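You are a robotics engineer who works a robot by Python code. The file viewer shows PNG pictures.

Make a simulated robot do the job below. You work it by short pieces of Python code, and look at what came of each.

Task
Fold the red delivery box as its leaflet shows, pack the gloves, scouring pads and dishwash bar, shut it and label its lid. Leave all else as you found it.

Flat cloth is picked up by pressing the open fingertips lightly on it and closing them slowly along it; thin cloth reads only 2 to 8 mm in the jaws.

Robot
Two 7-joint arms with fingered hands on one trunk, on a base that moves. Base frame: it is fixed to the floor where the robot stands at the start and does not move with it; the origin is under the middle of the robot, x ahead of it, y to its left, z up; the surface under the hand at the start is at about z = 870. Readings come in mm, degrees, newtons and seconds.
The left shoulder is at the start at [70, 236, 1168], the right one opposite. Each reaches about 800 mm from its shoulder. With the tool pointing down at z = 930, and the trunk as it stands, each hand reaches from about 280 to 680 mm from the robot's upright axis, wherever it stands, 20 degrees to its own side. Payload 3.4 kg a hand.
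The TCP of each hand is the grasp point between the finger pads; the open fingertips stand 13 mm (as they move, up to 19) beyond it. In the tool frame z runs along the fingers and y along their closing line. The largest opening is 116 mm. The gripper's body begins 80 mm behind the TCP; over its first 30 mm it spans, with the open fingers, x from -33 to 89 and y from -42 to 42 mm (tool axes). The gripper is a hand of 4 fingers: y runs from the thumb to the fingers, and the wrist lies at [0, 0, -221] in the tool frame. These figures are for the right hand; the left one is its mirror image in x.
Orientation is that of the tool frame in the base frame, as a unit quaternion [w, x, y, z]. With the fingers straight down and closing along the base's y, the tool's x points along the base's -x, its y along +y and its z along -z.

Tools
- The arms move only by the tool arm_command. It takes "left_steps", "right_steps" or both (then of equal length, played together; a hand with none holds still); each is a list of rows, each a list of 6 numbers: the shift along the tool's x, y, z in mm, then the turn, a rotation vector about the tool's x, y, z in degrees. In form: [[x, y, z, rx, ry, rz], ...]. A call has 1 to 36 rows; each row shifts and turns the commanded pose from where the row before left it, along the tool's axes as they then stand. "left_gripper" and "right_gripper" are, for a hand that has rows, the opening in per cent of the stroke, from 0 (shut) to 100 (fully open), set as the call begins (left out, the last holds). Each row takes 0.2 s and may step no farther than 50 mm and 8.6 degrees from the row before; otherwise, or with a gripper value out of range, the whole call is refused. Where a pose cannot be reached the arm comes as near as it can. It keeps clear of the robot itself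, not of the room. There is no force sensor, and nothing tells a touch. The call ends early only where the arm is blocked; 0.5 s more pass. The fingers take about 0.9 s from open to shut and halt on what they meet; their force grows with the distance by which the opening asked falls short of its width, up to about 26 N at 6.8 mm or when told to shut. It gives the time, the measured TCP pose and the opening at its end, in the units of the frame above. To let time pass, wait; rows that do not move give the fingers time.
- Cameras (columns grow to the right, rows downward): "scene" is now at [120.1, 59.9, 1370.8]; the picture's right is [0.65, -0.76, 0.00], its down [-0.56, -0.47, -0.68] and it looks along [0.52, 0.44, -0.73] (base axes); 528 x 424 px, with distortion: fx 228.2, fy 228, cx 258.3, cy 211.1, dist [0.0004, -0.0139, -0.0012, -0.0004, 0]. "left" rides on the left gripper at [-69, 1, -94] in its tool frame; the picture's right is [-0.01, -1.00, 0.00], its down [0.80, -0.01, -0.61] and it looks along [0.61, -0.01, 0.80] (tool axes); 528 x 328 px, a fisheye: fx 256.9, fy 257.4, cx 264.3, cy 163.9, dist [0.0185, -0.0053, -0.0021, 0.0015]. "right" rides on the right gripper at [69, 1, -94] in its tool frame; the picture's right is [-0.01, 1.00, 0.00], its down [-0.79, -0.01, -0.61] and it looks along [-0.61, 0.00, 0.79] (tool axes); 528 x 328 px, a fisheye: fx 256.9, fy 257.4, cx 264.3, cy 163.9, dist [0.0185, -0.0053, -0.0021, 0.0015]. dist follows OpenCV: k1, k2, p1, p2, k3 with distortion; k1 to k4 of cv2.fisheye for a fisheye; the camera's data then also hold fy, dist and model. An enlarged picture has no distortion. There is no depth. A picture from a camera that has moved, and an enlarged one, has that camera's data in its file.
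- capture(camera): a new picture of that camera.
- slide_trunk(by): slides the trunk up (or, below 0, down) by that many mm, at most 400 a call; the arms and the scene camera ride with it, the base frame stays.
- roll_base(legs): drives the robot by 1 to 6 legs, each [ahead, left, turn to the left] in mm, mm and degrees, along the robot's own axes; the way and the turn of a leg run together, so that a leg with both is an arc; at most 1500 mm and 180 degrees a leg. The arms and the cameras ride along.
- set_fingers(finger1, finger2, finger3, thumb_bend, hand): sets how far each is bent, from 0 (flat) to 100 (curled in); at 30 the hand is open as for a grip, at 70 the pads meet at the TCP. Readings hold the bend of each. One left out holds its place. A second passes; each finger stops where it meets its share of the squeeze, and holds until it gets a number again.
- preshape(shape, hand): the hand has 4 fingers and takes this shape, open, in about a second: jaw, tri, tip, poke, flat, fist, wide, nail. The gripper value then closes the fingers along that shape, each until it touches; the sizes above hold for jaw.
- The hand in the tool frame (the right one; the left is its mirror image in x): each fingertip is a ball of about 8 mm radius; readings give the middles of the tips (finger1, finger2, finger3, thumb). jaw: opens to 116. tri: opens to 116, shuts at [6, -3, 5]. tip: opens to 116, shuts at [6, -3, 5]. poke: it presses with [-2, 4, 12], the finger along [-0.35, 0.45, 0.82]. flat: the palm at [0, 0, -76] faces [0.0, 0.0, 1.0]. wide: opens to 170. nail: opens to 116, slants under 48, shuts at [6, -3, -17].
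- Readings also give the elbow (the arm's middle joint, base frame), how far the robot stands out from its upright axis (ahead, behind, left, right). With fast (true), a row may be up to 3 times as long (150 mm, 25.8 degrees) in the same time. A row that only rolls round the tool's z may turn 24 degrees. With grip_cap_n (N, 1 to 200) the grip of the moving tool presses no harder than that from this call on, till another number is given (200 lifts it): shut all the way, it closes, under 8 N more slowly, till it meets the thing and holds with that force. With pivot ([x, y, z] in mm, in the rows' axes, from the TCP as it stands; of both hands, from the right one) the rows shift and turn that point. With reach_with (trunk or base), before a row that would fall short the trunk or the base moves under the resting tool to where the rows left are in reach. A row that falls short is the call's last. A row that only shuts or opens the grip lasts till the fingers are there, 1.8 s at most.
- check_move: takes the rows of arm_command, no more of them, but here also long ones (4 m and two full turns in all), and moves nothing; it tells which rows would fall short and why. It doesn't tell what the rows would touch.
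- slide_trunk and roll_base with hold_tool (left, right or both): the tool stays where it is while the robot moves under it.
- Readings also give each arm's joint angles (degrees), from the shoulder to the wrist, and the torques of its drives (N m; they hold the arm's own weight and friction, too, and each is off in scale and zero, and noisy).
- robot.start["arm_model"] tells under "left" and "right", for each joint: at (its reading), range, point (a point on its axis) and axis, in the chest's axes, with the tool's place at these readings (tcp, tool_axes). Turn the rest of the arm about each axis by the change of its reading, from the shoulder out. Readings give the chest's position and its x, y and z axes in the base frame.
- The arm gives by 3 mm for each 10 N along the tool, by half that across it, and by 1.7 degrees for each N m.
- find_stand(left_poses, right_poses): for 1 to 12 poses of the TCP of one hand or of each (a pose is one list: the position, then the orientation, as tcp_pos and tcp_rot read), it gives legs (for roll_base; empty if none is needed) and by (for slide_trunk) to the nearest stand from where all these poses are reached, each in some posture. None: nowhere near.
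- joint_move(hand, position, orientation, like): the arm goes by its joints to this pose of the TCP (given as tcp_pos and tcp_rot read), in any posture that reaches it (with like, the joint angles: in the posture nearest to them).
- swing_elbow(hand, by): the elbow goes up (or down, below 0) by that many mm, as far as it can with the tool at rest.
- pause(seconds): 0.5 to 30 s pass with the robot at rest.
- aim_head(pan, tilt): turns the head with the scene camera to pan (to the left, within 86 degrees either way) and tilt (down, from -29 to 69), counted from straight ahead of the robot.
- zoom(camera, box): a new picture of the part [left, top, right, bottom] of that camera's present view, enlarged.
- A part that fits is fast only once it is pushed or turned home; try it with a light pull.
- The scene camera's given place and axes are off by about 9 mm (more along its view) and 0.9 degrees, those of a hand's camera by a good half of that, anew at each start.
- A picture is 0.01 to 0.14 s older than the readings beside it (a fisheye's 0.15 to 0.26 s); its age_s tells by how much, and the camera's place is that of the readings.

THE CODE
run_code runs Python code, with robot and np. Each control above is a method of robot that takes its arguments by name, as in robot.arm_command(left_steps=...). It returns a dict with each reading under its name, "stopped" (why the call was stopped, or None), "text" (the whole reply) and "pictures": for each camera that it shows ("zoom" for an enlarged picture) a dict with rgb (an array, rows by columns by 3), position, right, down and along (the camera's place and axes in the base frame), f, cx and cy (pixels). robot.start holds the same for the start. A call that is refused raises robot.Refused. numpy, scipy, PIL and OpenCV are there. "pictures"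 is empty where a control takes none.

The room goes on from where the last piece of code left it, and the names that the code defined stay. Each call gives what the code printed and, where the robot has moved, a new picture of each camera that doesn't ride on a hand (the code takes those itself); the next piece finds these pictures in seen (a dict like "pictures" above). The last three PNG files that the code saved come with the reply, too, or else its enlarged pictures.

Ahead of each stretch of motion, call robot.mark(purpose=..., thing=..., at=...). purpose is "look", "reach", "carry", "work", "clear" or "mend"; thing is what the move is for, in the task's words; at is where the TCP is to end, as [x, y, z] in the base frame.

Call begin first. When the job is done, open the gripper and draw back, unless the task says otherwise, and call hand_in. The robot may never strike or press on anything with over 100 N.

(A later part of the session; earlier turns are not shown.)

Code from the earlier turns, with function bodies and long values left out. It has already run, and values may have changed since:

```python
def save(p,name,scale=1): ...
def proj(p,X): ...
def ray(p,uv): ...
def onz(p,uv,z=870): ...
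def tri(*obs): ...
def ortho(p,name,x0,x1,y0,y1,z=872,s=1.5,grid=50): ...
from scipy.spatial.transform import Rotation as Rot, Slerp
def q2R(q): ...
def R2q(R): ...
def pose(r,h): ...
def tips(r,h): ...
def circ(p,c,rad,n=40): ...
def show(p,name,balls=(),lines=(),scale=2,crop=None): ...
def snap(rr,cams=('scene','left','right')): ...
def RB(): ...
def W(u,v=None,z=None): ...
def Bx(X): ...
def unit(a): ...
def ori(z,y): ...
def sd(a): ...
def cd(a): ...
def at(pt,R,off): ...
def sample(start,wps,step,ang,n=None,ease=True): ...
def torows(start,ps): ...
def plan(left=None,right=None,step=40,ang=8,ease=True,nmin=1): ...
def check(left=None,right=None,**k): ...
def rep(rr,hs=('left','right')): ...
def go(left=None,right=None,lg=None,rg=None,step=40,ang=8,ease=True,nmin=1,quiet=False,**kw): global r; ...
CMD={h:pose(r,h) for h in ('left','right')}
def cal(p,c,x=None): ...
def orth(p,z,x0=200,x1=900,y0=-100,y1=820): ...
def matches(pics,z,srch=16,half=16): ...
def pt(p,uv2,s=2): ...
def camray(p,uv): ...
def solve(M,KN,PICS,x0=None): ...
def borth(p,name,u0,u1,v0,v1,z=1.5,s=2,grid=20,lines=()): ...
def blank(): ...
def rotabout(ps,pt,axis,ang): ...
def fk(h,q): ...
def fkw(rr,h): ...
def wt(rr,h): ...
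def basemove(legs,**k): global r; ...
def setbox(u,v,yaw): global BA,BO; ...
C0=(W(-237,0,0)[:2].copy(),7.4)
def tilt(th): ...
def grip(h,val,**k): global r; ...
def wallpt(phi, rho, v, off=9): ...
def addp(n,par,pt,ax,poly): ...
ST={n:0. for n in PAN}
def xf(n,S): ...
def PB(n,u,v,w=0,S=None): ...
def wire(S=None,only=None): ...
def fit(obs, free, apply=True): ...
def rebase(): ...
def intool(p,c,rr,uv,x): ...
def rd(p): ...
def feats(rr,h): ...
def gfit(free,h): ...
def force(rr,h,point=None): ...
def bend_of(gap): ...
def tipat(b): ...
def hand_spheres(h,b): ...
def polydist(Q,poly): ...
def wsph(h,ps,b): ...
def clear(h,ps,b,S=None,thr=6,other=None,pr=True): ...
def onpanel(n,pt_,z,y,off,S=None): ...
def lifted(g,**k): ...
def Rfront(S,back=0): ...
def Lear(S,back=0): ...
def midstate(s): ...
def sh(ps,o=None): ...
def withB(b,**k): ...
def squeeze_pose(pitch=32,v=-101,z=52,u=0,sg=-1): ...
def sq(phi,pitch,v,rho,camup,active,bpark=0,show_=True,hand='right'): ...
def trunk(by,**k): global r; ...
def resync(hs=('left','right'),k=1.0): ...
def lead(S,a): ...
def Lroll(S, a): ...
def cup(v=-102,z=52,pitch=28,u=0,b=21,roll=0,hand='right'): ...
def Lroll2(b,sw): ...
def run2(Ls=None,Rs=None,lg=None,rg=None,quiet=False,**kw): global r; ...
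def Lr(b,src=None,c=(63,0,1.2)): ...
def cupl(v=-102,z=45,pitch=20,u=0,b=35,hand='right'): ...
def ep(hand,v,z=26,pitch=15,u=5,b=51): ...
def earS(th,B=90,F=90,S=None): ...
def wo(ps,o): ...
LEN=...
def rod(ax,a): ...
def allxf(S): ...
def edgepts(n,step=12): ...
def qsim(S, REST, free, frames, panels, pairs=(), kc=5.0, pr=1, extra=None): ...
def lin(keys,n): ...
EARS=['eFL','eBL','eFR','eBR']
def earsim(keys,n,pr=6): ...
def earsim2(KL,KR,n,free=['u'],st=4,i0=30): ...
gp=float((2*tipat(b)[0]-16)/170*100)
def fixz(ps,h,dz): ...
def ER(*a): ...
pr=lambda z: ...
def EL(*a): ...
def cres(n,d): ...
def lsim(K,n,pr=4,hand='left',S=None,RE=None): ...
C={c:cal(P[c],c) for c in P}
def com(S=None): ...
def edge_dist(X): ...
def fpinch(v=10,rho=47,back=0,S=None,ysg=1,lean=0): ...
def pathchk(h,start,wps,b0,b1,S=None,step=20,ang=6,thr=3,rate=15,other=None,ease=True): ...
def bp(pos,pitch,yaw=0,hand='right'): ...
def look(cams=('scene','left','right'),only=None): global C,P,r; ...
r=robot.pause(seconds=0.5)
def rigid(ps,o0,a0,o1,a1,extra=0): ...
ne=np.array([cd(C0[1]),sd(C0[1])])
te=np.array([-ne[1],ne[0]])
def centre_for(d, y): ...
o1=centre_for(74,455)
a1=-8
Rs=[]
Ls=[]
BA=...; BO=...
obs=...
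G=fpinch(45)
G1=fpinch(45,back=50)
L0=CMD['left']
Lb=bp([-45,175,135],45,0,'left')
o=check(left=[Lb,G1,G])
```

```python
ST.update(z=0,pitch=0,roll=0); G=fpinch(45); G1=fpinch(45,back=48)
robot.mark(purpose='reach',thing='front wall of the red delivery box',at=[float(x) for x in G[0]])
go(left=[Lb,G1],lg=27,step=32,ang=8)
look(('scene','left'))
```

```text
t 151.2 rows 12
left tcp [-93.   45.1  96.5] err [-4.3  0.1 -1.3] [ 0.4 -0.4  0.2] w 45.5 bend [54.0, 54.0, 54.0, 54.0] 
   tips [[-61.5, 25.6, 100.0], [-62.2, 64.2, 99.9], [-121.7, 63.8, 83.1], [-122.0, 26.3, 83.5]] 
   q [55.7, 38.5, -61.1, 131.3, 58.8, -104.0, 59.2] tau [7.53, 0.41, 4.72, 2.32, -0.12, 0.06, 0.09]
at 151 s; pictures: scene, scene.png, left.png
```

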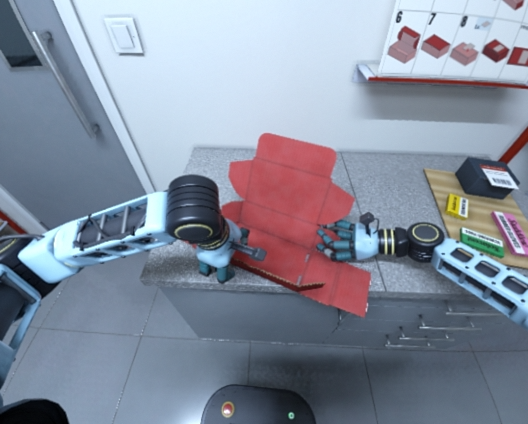

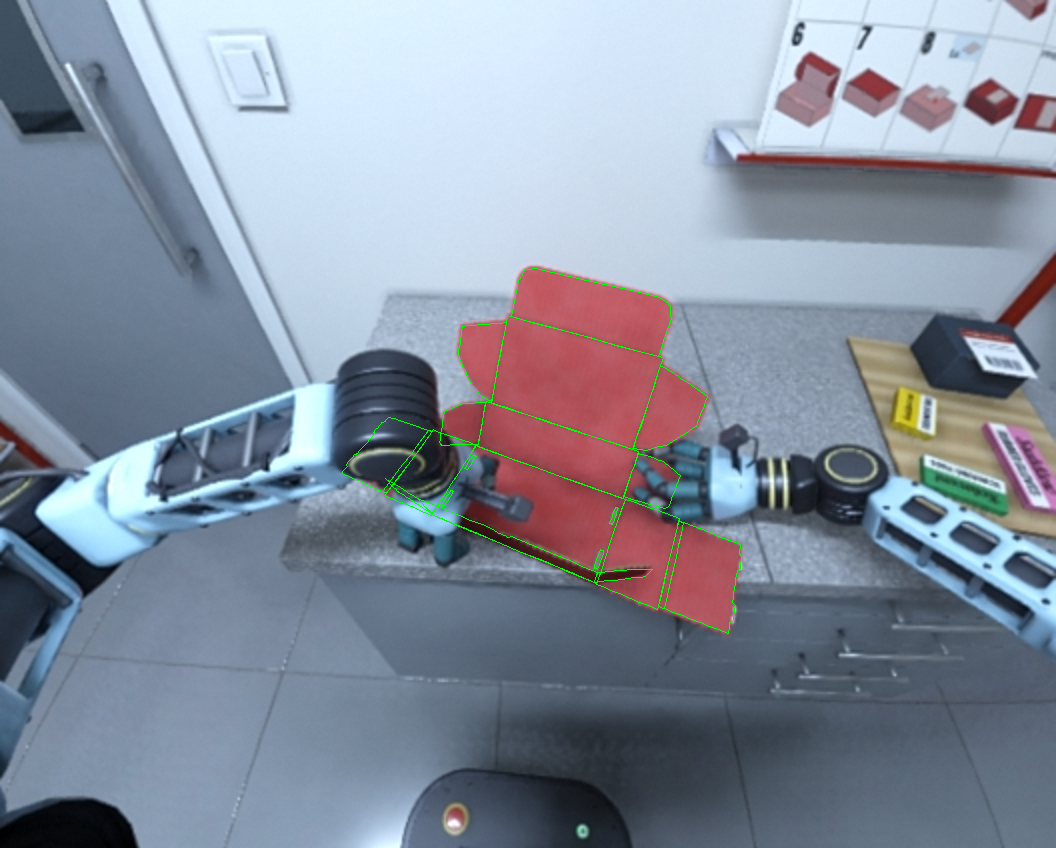

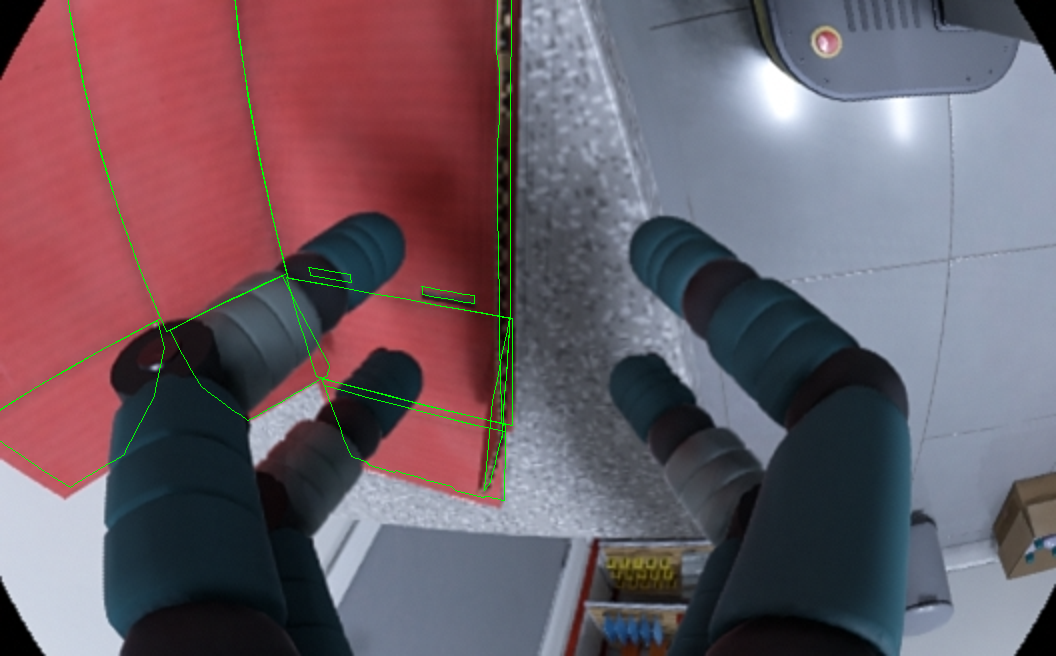

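```python
eL=RB()@np.array([-3.2,0,-1.3])
go(left=[wo(G,-eL)],step=18,quiet=True)
grip('left',0)
Rr=CMD['right']; Ra=(Rr[0]+RB()@np.array([6,-78,6.]),Rr[1]); Rb=ep('right',200,22,16,30); Rc=ep('right',180,19,16,3)
ST.update(eBR=2)
pathchk('right',Rr,[Ra],45,45,thr=2); pathchk('right',Ra,[Rb,Rc],45,0,thr=6,rate=10)
look(('scene','left'))
```

```text
left tcp [-76.5  43.5  49.9] err [-3.3 -1.5 -2.9] [ 0.2 -0.3  0. ] w 0.0 bend [71.0, 71.0, 71.0, 71.0] 
   tips [[-70.6, 24.2, 47.3], [-70.1, 62.3, 46.5], [-82.0, 62.9, 44.2], [-82.2, 25.0, 44.1]] 
   q [52.1, 38.3, -65.4, 126.3, 52.2, -97.7, 56.0] tau [7.05, 2.5, 5.42, 3.08, -0.2, -0.25, 0.05]
right 5 rows {}
right 6 rows {}
at 155 s; pictures: scene, scene.png, left.png
```

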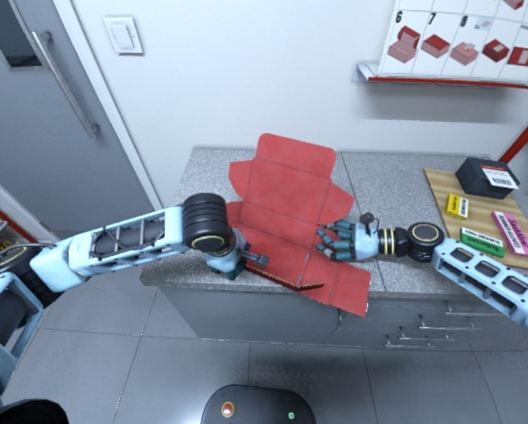

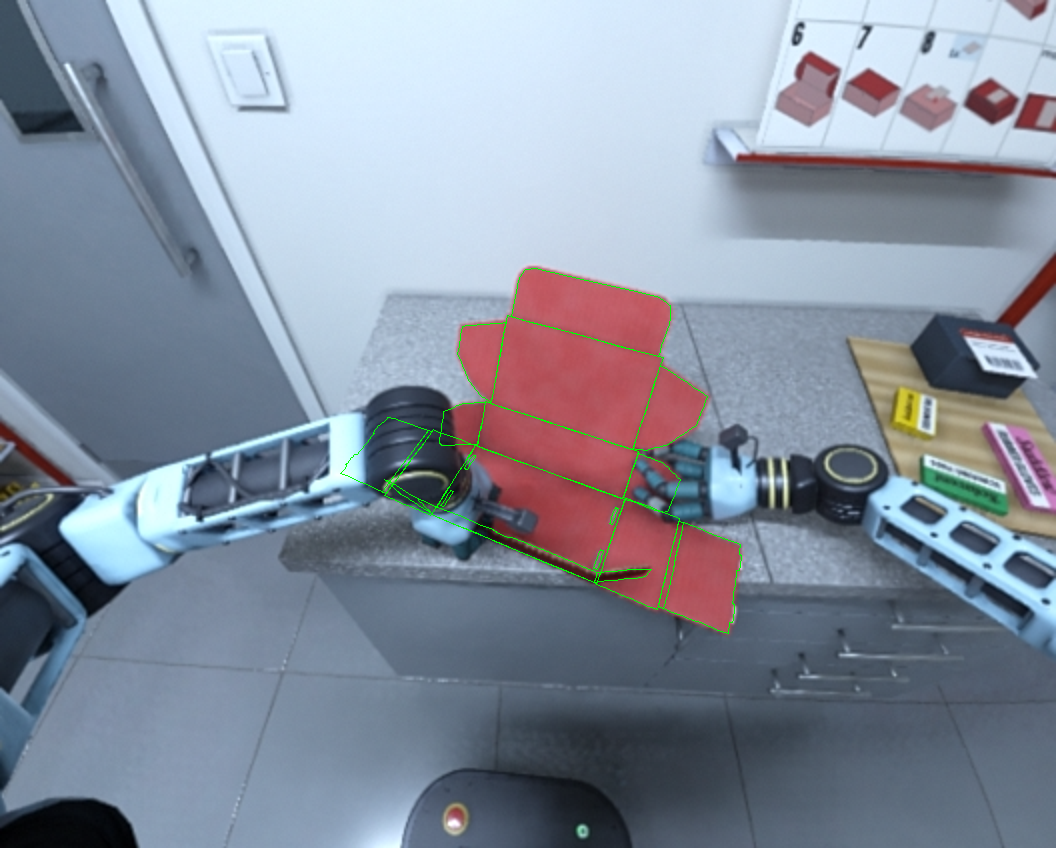

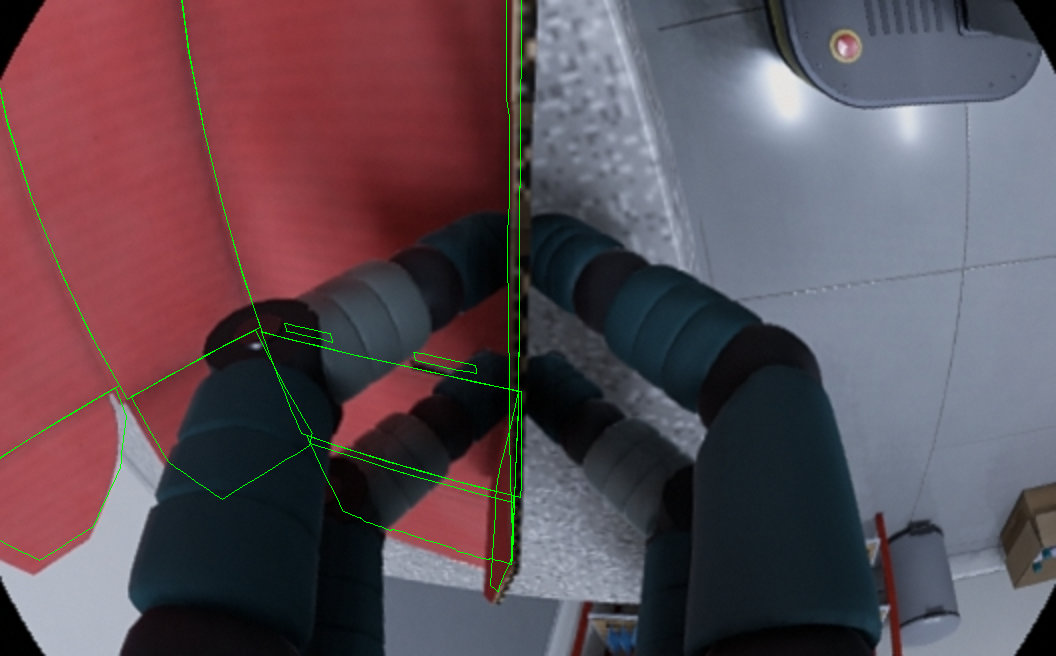

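```python
robot.mark(purpose='reach',thing='right ears of the red delivery box',at=[float(x) for x in Rc[0]])
Lp=(CMD['left'][0]+CMD['left'][1][:,2]*3,CMD['left'][1])
Rs=[CMD['right']]+plan(right=[Ra],step=26)['right']
run2(Ls=[Lp]*len(Rs),Rs=Rs,rg=40,quiet=True)
go(right=[Rb,Rc],rg=100,step=22)
rep(r,['left'])
look()
```

```text
t 158.4 rows 5
right tcp [   1.7 -180.1   37.8] err [-1.3 -0.5 -0.8] [0.3 0.2 0. ] w 169.1 bend [0.0, 0.0, 0.0, 1.0] 
   tips [[96.2, -187.7, 59.2], [96.1, -198.2, 22.4], [-92.2, -197.9, 23.1], [-92.3, -187.7, 59.4]] 
   q [4.5, 74.6, -40.6, 113.2, 157.8, -33.2, -20.7] tau [5.12, 7.18, 6.95, 2.5, 0.3, -0.26, 0.16]
left tcp [-76.9  45.   48.3] err [-4.5  0.  -1.6] [ 0.3 -0.3  0.5] w 0.0 bend [71.0, 71.0, 71.0, 71.0] 
   tips [[-70.8, 25.7, 45.6], [-70.6, 63.8, 45.0], [-82.5, 64.3, 42.7], [-82.4, 26.7, 42.6]] 
   q [51.9, 38.3, -65.5, 126.1, 52.0, -97.5, 56.0] tau [6.96, 1.54, 4.65, 3.28, -0.24, 0.01, 0.1]
at 158 s; pictures: scene, scene.png, left.png, right.png
```

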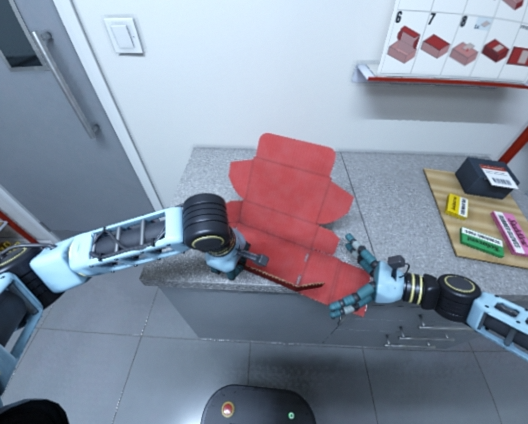

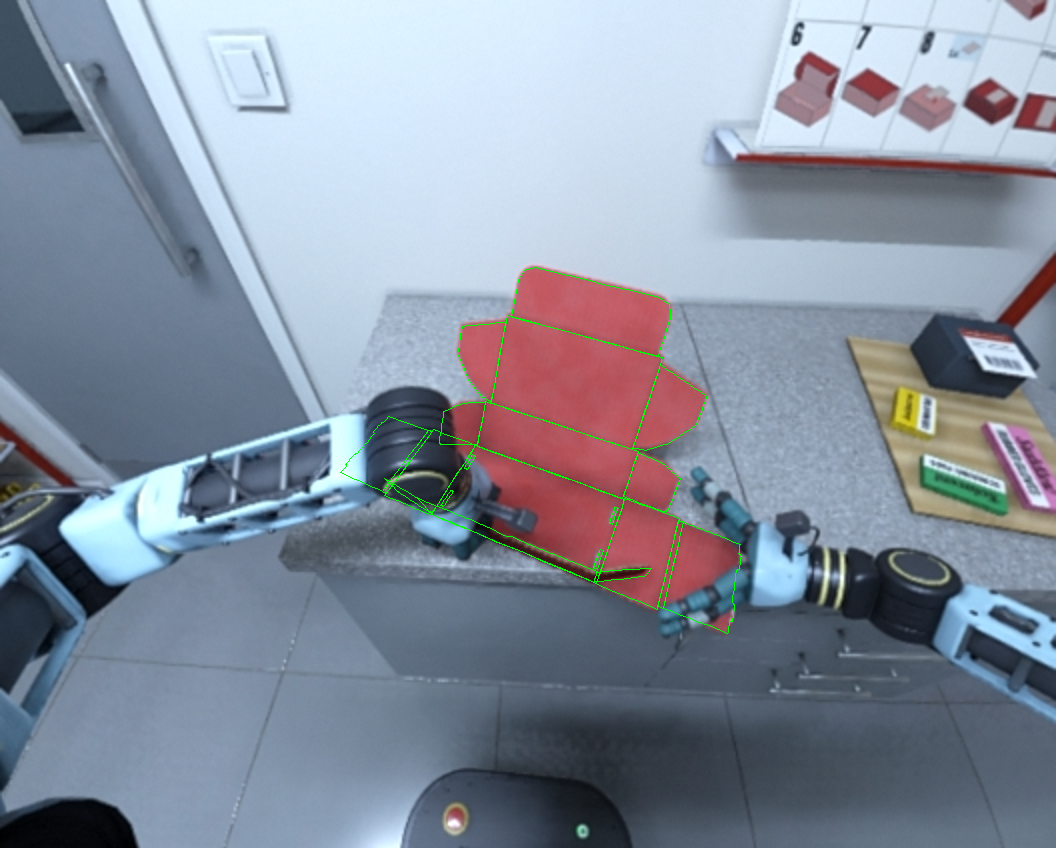

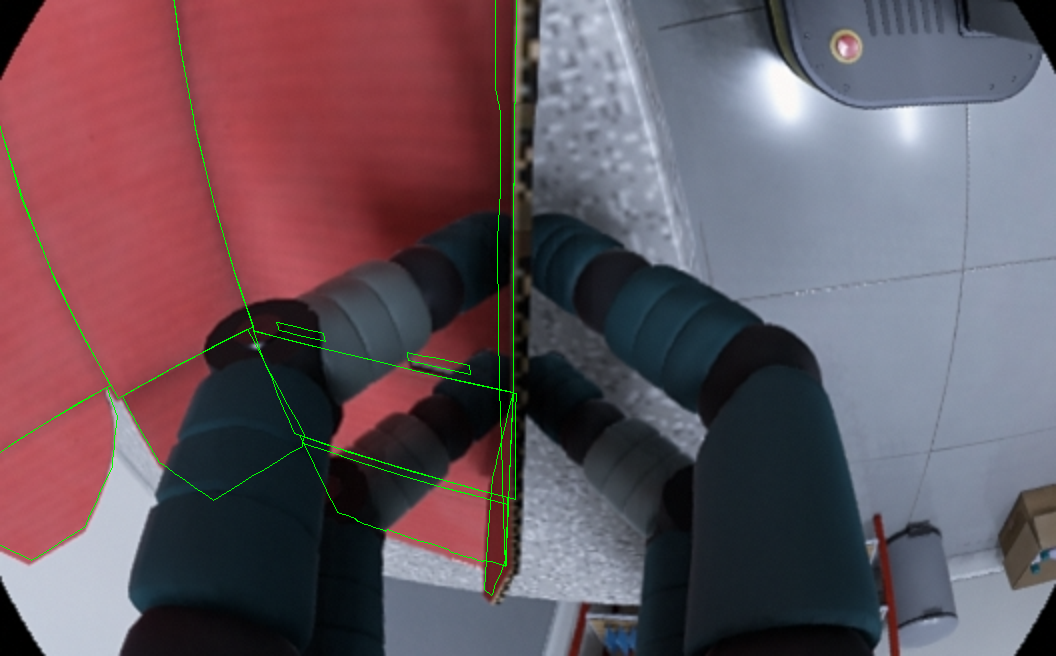

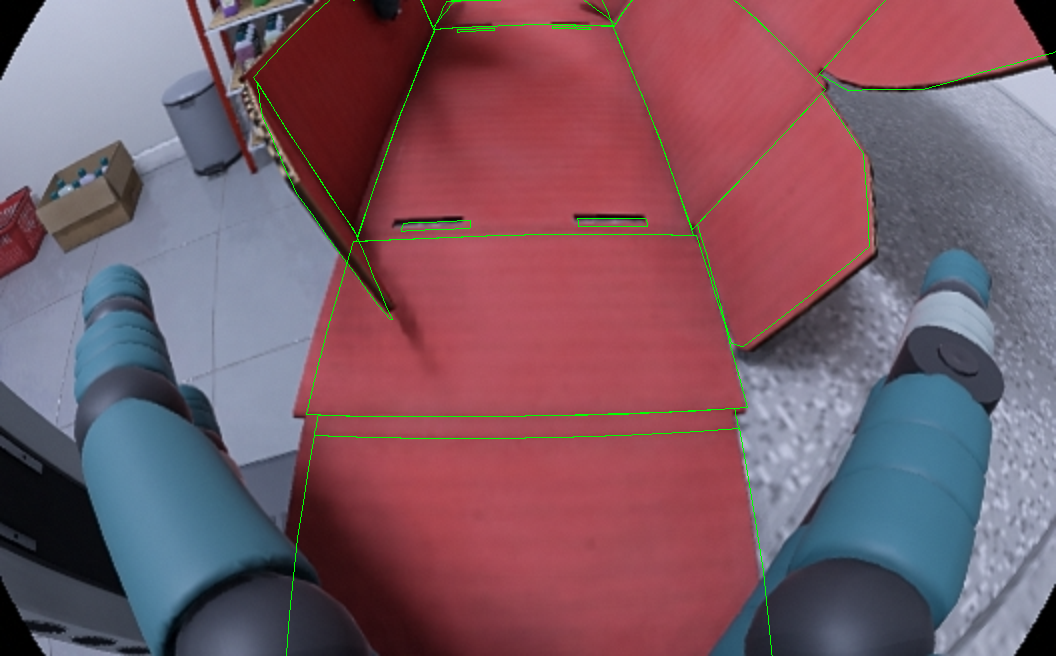

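```python
ST.update(u=-1,eBR=0,eFR=29,F=75.5,B=61); rebase(); REST0={n:float(ST[n]) for n in LEN}
def lsim(K,n,pr=4,hand='left',free=('B',),S=None,RE=None):
    e=['eFL','eBL'] if hand=='left' else ['eFR','eBR']
    fr=[[(hand,ep(hand,*a[:4]),a[4])] for a in lin(K,n)]
    return qsim(ST if S is None else S,REST0 if RE is None else RE,list(free)+e,fr,['F','B','fL','fR']+e,[(x,'floor') for x in EARS],pr=pr)
K=[(175,17,16,14,0),(157,16,16,14,0),(157,16,16,3,38),(142,18,16,3,38),(134,18,16,3,47),(120,18,16,3,47),(98,18,16,3,47)]
S1,R1_,o1=lsim(K,[4,16,8,8,8,14],hand='right',pr=3)
o=check(right=[ep('right',*k[:4]) for k in K])
```

```text
box [342.7 460.5] -13.8 counter edge u at v=-230,0,230: [-4.7, -93.8, -182.9]
0 {'B': 61, 'eFR': 29, 'eBR': 0} {}
3 {'B': 61, 'eFR': 29, 'eBR': 0} {}
6 {'B': 62, 'eFR': 29, 'eBR': 1} {'r:fin1/eBR': 0.2}
9 {'B': 68, 'eFR': 29, 'eBR': 9} {'r:fin1/eBR': 0.7}
12 {'B': 70, 'eFR': 29, 'eBR': 15} {'r:fin1/eBR': 0.7}
15 {'B': 72, 'eFR': 31, 'eBR': 21} {'r:tip4/eFR': 0.3, 'r:fin1/eBR': 0.8}
18 {'B': 78, 'eFR': 40, 'eBR': 26} {'r:tip4/eFR': 1.1, 'r:tip1/eBR': 1.5}
21 {'B': 78, 'eFR': 47, 'eBR': 38} {'r:tip4/eFR': 1.5, 'r:tip1/eBR': 1.7}
24 {'B': 82, 'eFR': 53, 'eBR': 40} {'r:tip4/eFR': 1.8, 'r:tip1/eBR': 2.1}
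27 {'B': 89, 'eFR': 61, 'eBR': 35} {'r:tip4/eFR': 2.2, 'r:tip1/eBR': 2.5}
30 {'B': 92, 'eFR': 70, 'eBR': 42} {'r:tip4/eFR': 2.2, 'r:tip1/eBR': 3.6, 'eBL/floor': 0.6}
33 {'B': 91, 'eFR': 77, 'eBR': 61} {'r:tip4/eFR': 2.1, 'r:tip1/eBR': 4.3}
36 {'B': 75, 'eFR': 83, 'eBR': 81} {'r:tip4/eFR': 1.9, 'r:tip1/eBR': 2.2}
39 {'B': 61, 'eFR': 91, 'eBR': 91} {'r:tip4/eFR': 2.0, 'r:tip1/eBR': 1.7}
42 {'B': 59, 'eFR': 99, 'eBR': 98} {'r:tip4/eFR': 2.0, 'r:tip1/eBR': 1.7}
45 {'B': 57, 'eFR': 107, 'eBR': 104} {'r:tip4/eFR': 2.0, 'r:tip1/eBR': 1.7}
48 {'B': 56, 'eFR': 114, 'eBR': 110} {'r:tip4/eFR': 2.0, 'r:tip1/eBR': 1.6}
51 {'B': 55, 'eFR': 120, 'eBR': 115} {'r:tip4/eFR': 1.9, 'r:tip1/eBR': 1.6}
54 {'B': 59, 'eFR': 126, 'eBR': 123} {'r:tip4/eFR': 1.9, 'r:tip2/eBR': 3.1}
57 {'B': 59, 'eFR': 131, 'eBR': 132} {'r:tip4/eFR': 1.8, 'r:tip2/eBR': 2.9}
58 {'B': 59, 'eFR': 133, 'eBR': 134} {'r:tip4/eFR': 1.7, 'r:tip2/eBR': 2.8}
3 rows: every row is in reach
right fingertips at the last pose, as now bent (base frame): [[412.0, 334.0, 930.0], [409.0, 325.0, 893.0], [227.0, 370.0, 893.0], [229.0, 380.0, 928.0]]
at 158 s; pictures: scene
```

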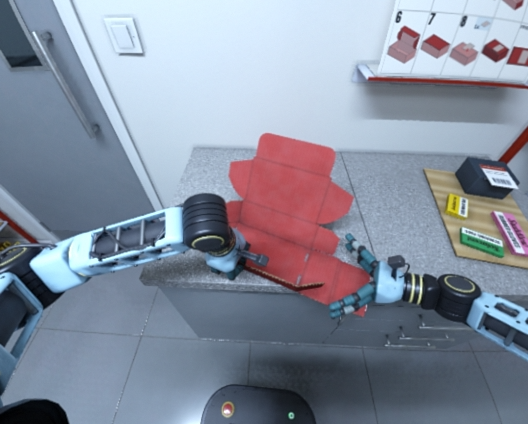

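```python
K=[(175,17,16,14,0),(156,16,16,14,0),(154,16,16,3,38),(149,17,16,3,47),(120,18,16,3,47),(98,18,16,3,47)]
S1,R1_,o1=lsim(K,[4,16,8,14,14],hand='right',pr=0); print([(round(s['B']),round(s['eFR']),round(s['eBR'])) for s,c in o1[18::3]])
eR=RB()@np.array([-0.5,-0.3,-0.8])
def ER(*a): return wo(ep('right',*a),-eR)
robot.mark(purpose='work',thing='right ears of the red delivery box',at=[float(x) for x in ER(98,18,16,3)[0]])
Lp=(CMD['left'][0]+CMD['left'][1][:,2]*2.5,CMD['left'][1])
go(right=[ER(170,17,16,14),ER(156,16,16,14)],left=[Lp],step=11,quiet=True)
go(right=[ER(154,16,16,3),ER(150,17,16,3)],rg=gp,step=3,ease=False)
look(('scene','right'),only=['base','oR','iR','F'])
```

```text
[(80, 42, 25), (79, 50, 41), (74, 56, 53), (70, 61, 61), (67, 68, 68), (65, 76, 77), (62, 85, 86), (60, 95, 94), (58, 104, 102), (57, 111, 108), (56, 118, 113), (58, 124, 120), (59, 130, 129)]
t 161.3 rows 6
right tcp [   2.9 -150.2   37. ] err [-0.6 -0.9 -0.4] [ 0.2 -0.  -0.1] w 119.4 bend [2.0, 27.0, 45.0, 31.0] 
   tips [[94.2, -154.6, 57.6], [72.2, -153.6, 18.3], [-41.8, -149.1, 16.7], [-59.7, -140.7, 53.0]] 
   q [4.1, 67.4, -37.5, 113.4, 143.5, -31.3, -8.8] tau [4.23, 6.76, 5.62, 3.32, 0.25, -0.28, 0.24]
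at 161 s; pictures: scene, scene.png, right.png
```

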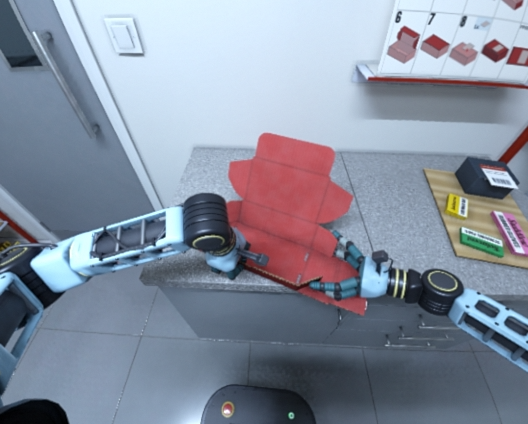

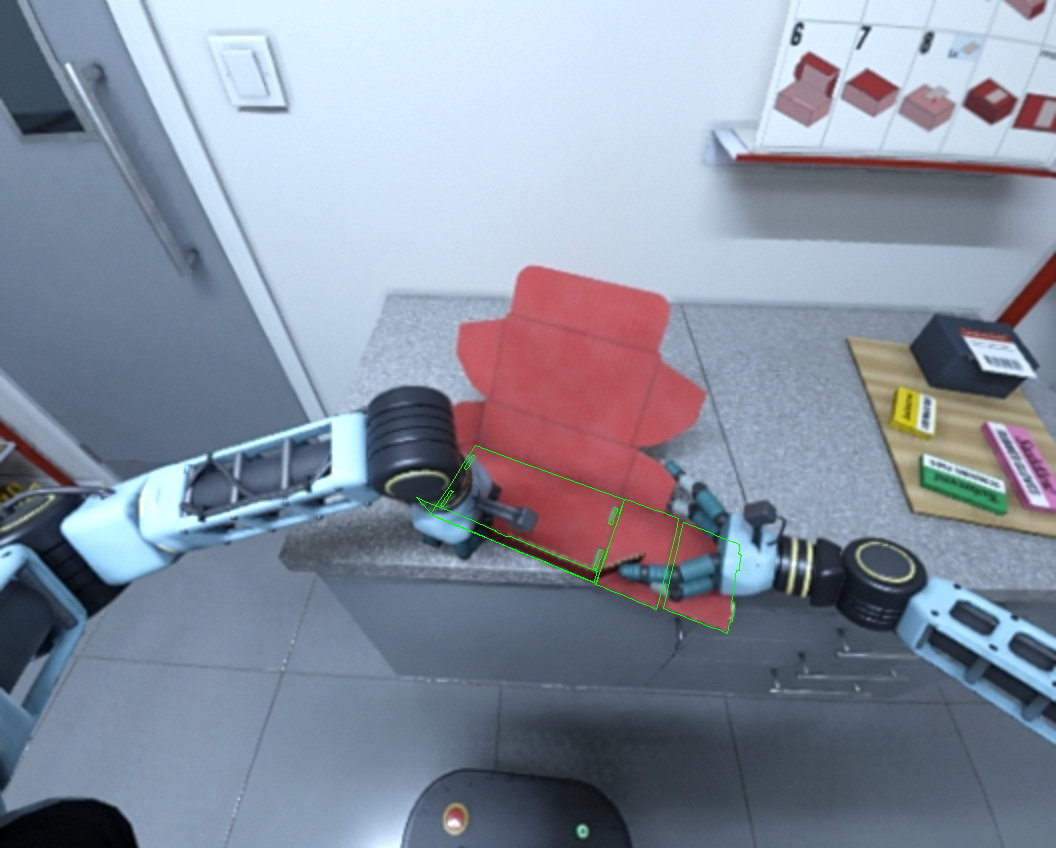

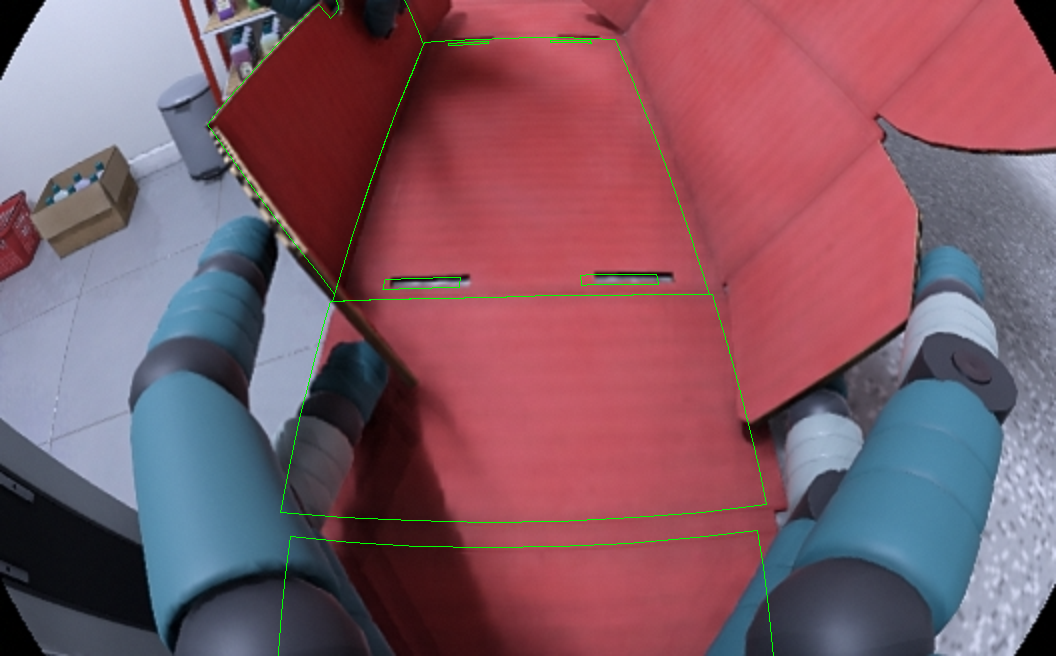

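```python
grip('right',gp-1)
look(('scene','right'),only=['base','oR','iR','F']); print(r['clock'])
```

```text
right tcp [   3.4 -150.6   36.6] err [-0.1 -1.3 -0.8] [0.2 0.1 0. ] w 49.9 bend [40.0, 53.0, 69.0, 54.0] 
   tips [[55.4, -137.7, 52.7], [35.2, -151.8, 16.8], [-7.5, -153.3, 17.8], [-25.8, -141.7, 52.6]] 
   q [4.3, 67.2, -37.6, 113.2, 143.4, -31.5, -8.7] tau [5.83, 6.21, 6.43, 3.59, 0.45, -0.29, 0.13]
164.2
at 164 s; pictures: scene, scene.png, right.png
```

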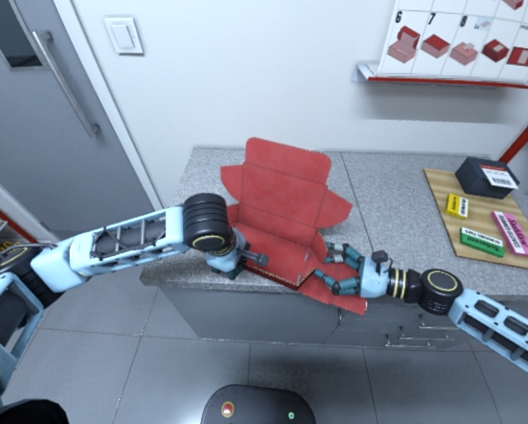

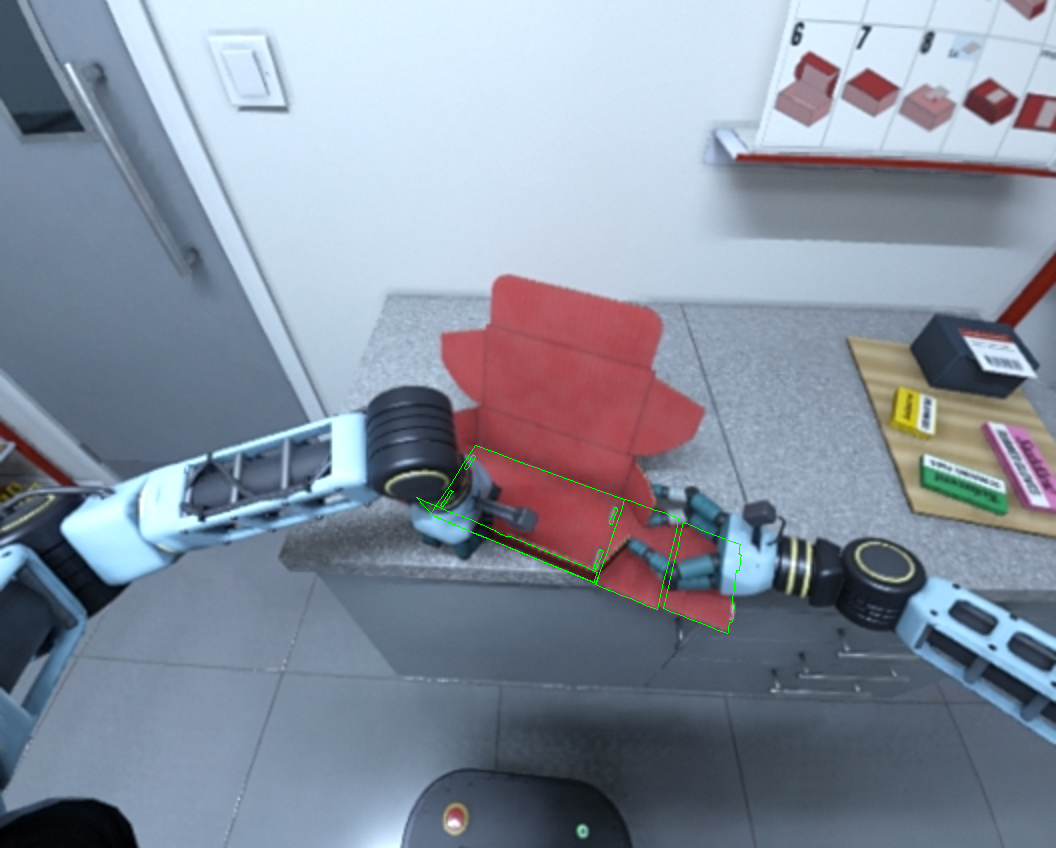

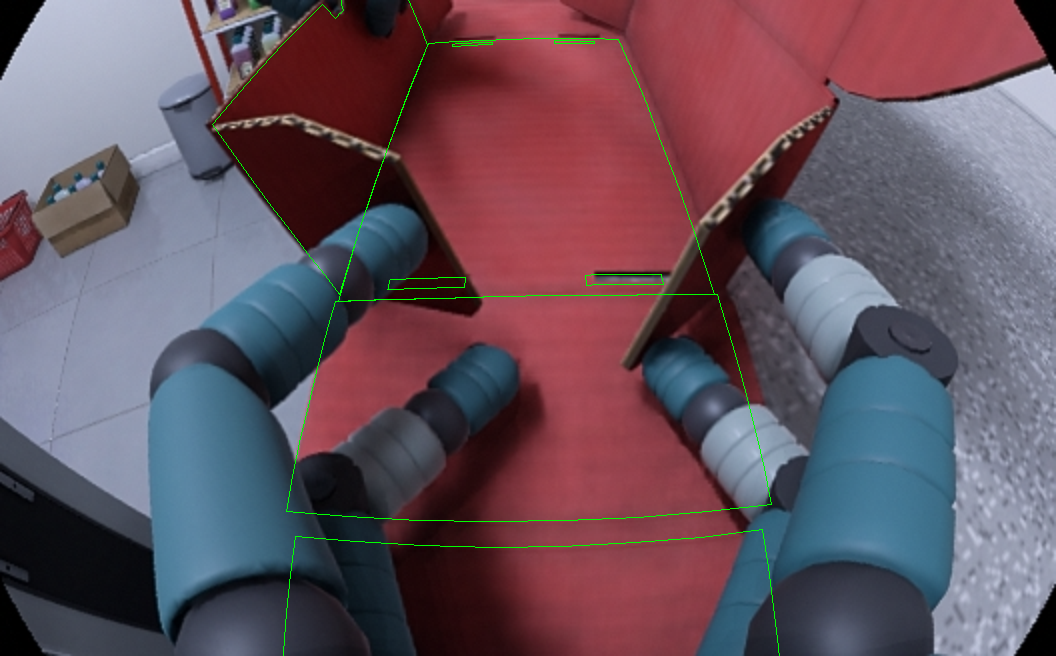

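```python
def fingers(h,b1=None,b2=None,b3=None,b4=None):
    global r
    k={n:float(x) for n,x in zip(('finger1','finger2','finger3','thumb_bend'),(b1,b2,b3,b4)) if x is not None}
    r=robot.set_fingers(hand=h,**k); print('t',r['clock'],r['stopped']); rep(r,[h])
fingers('right',46,46,47,47)
look(('scene','right'),only=['base','oR','iR','F'])
```

```text
t 165.9 None
right tcp [   3.1 -150.6   36.7] err [-0.4 -1.4 -0.7] [0.2 0.1 0. ] w 65.5 bend [44.0, 46.0, 47.0, 51.0] 
   tips [[48.9, -140.6, 53.4], [45.8, -150.6, 16.6], [-37.7, -152.0, 17.1], [-32.4, -141.6, 53.2]] 
   q [4.2, 67.2, -37.6, 113.2, 143.4, -31.5, -8.7] tau [6.18, 6.04, 6.49, 3.16, 0.4, -0.22, 0.13]
at 166 s; pictures: scene, scene.png, right.png
```

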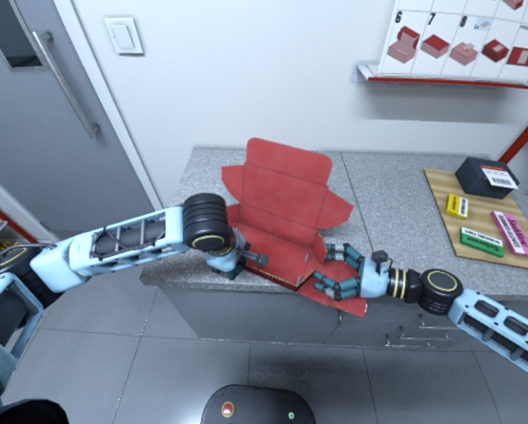

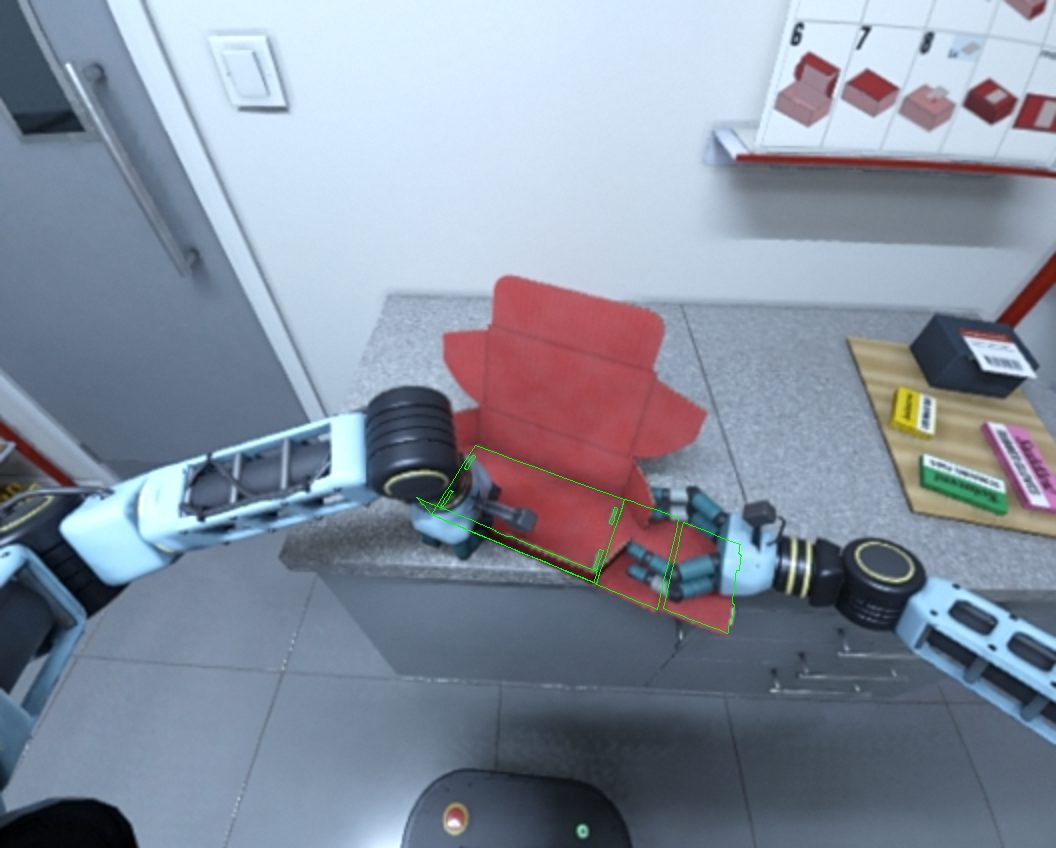

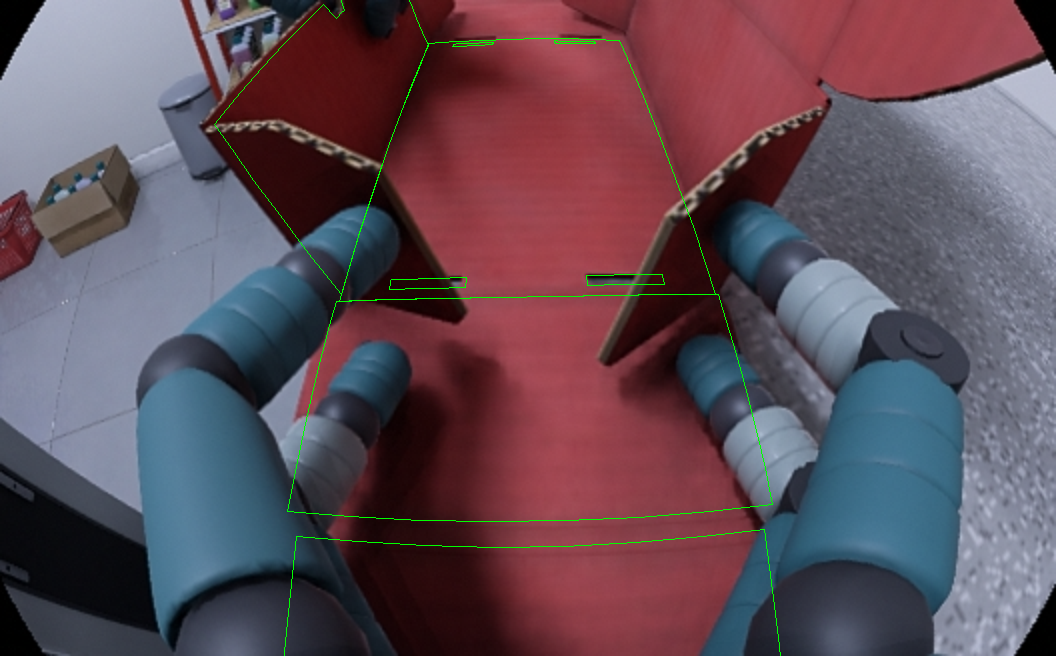

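```python
go(right=[ER(125,18,16,0),ER(99,19,16,1)],step=9)
print(force(r,'right'))
look(('scene','right'),only=['base','oR','iR','F'])
```

```text
t 168.0 rows 7
right tcp [  1.2 -98.9  39.3] err [-0.3 -0.6 -0.1] [0.2 0.1 0. ] w 68.0 bend [45.0, 46.0, 47.0, 48.0] 
   tips [[45.0, -89.2, 56.2], [43.5, -99.0, 19.4], [-39.5, -100.2, 19.7], [-37.9, -90.6, 55.6]] 
   q [15.3, 60.6, -47.7, 113.0, 131.4, -26.0, 3.3] tau [6.01, 5.39, 6.56, 3.65, 0.35, 0.07, 0.12]
[-0.3  1.9 -0.1]
at 168 s; pictures: scene, scene.png, right.png
```

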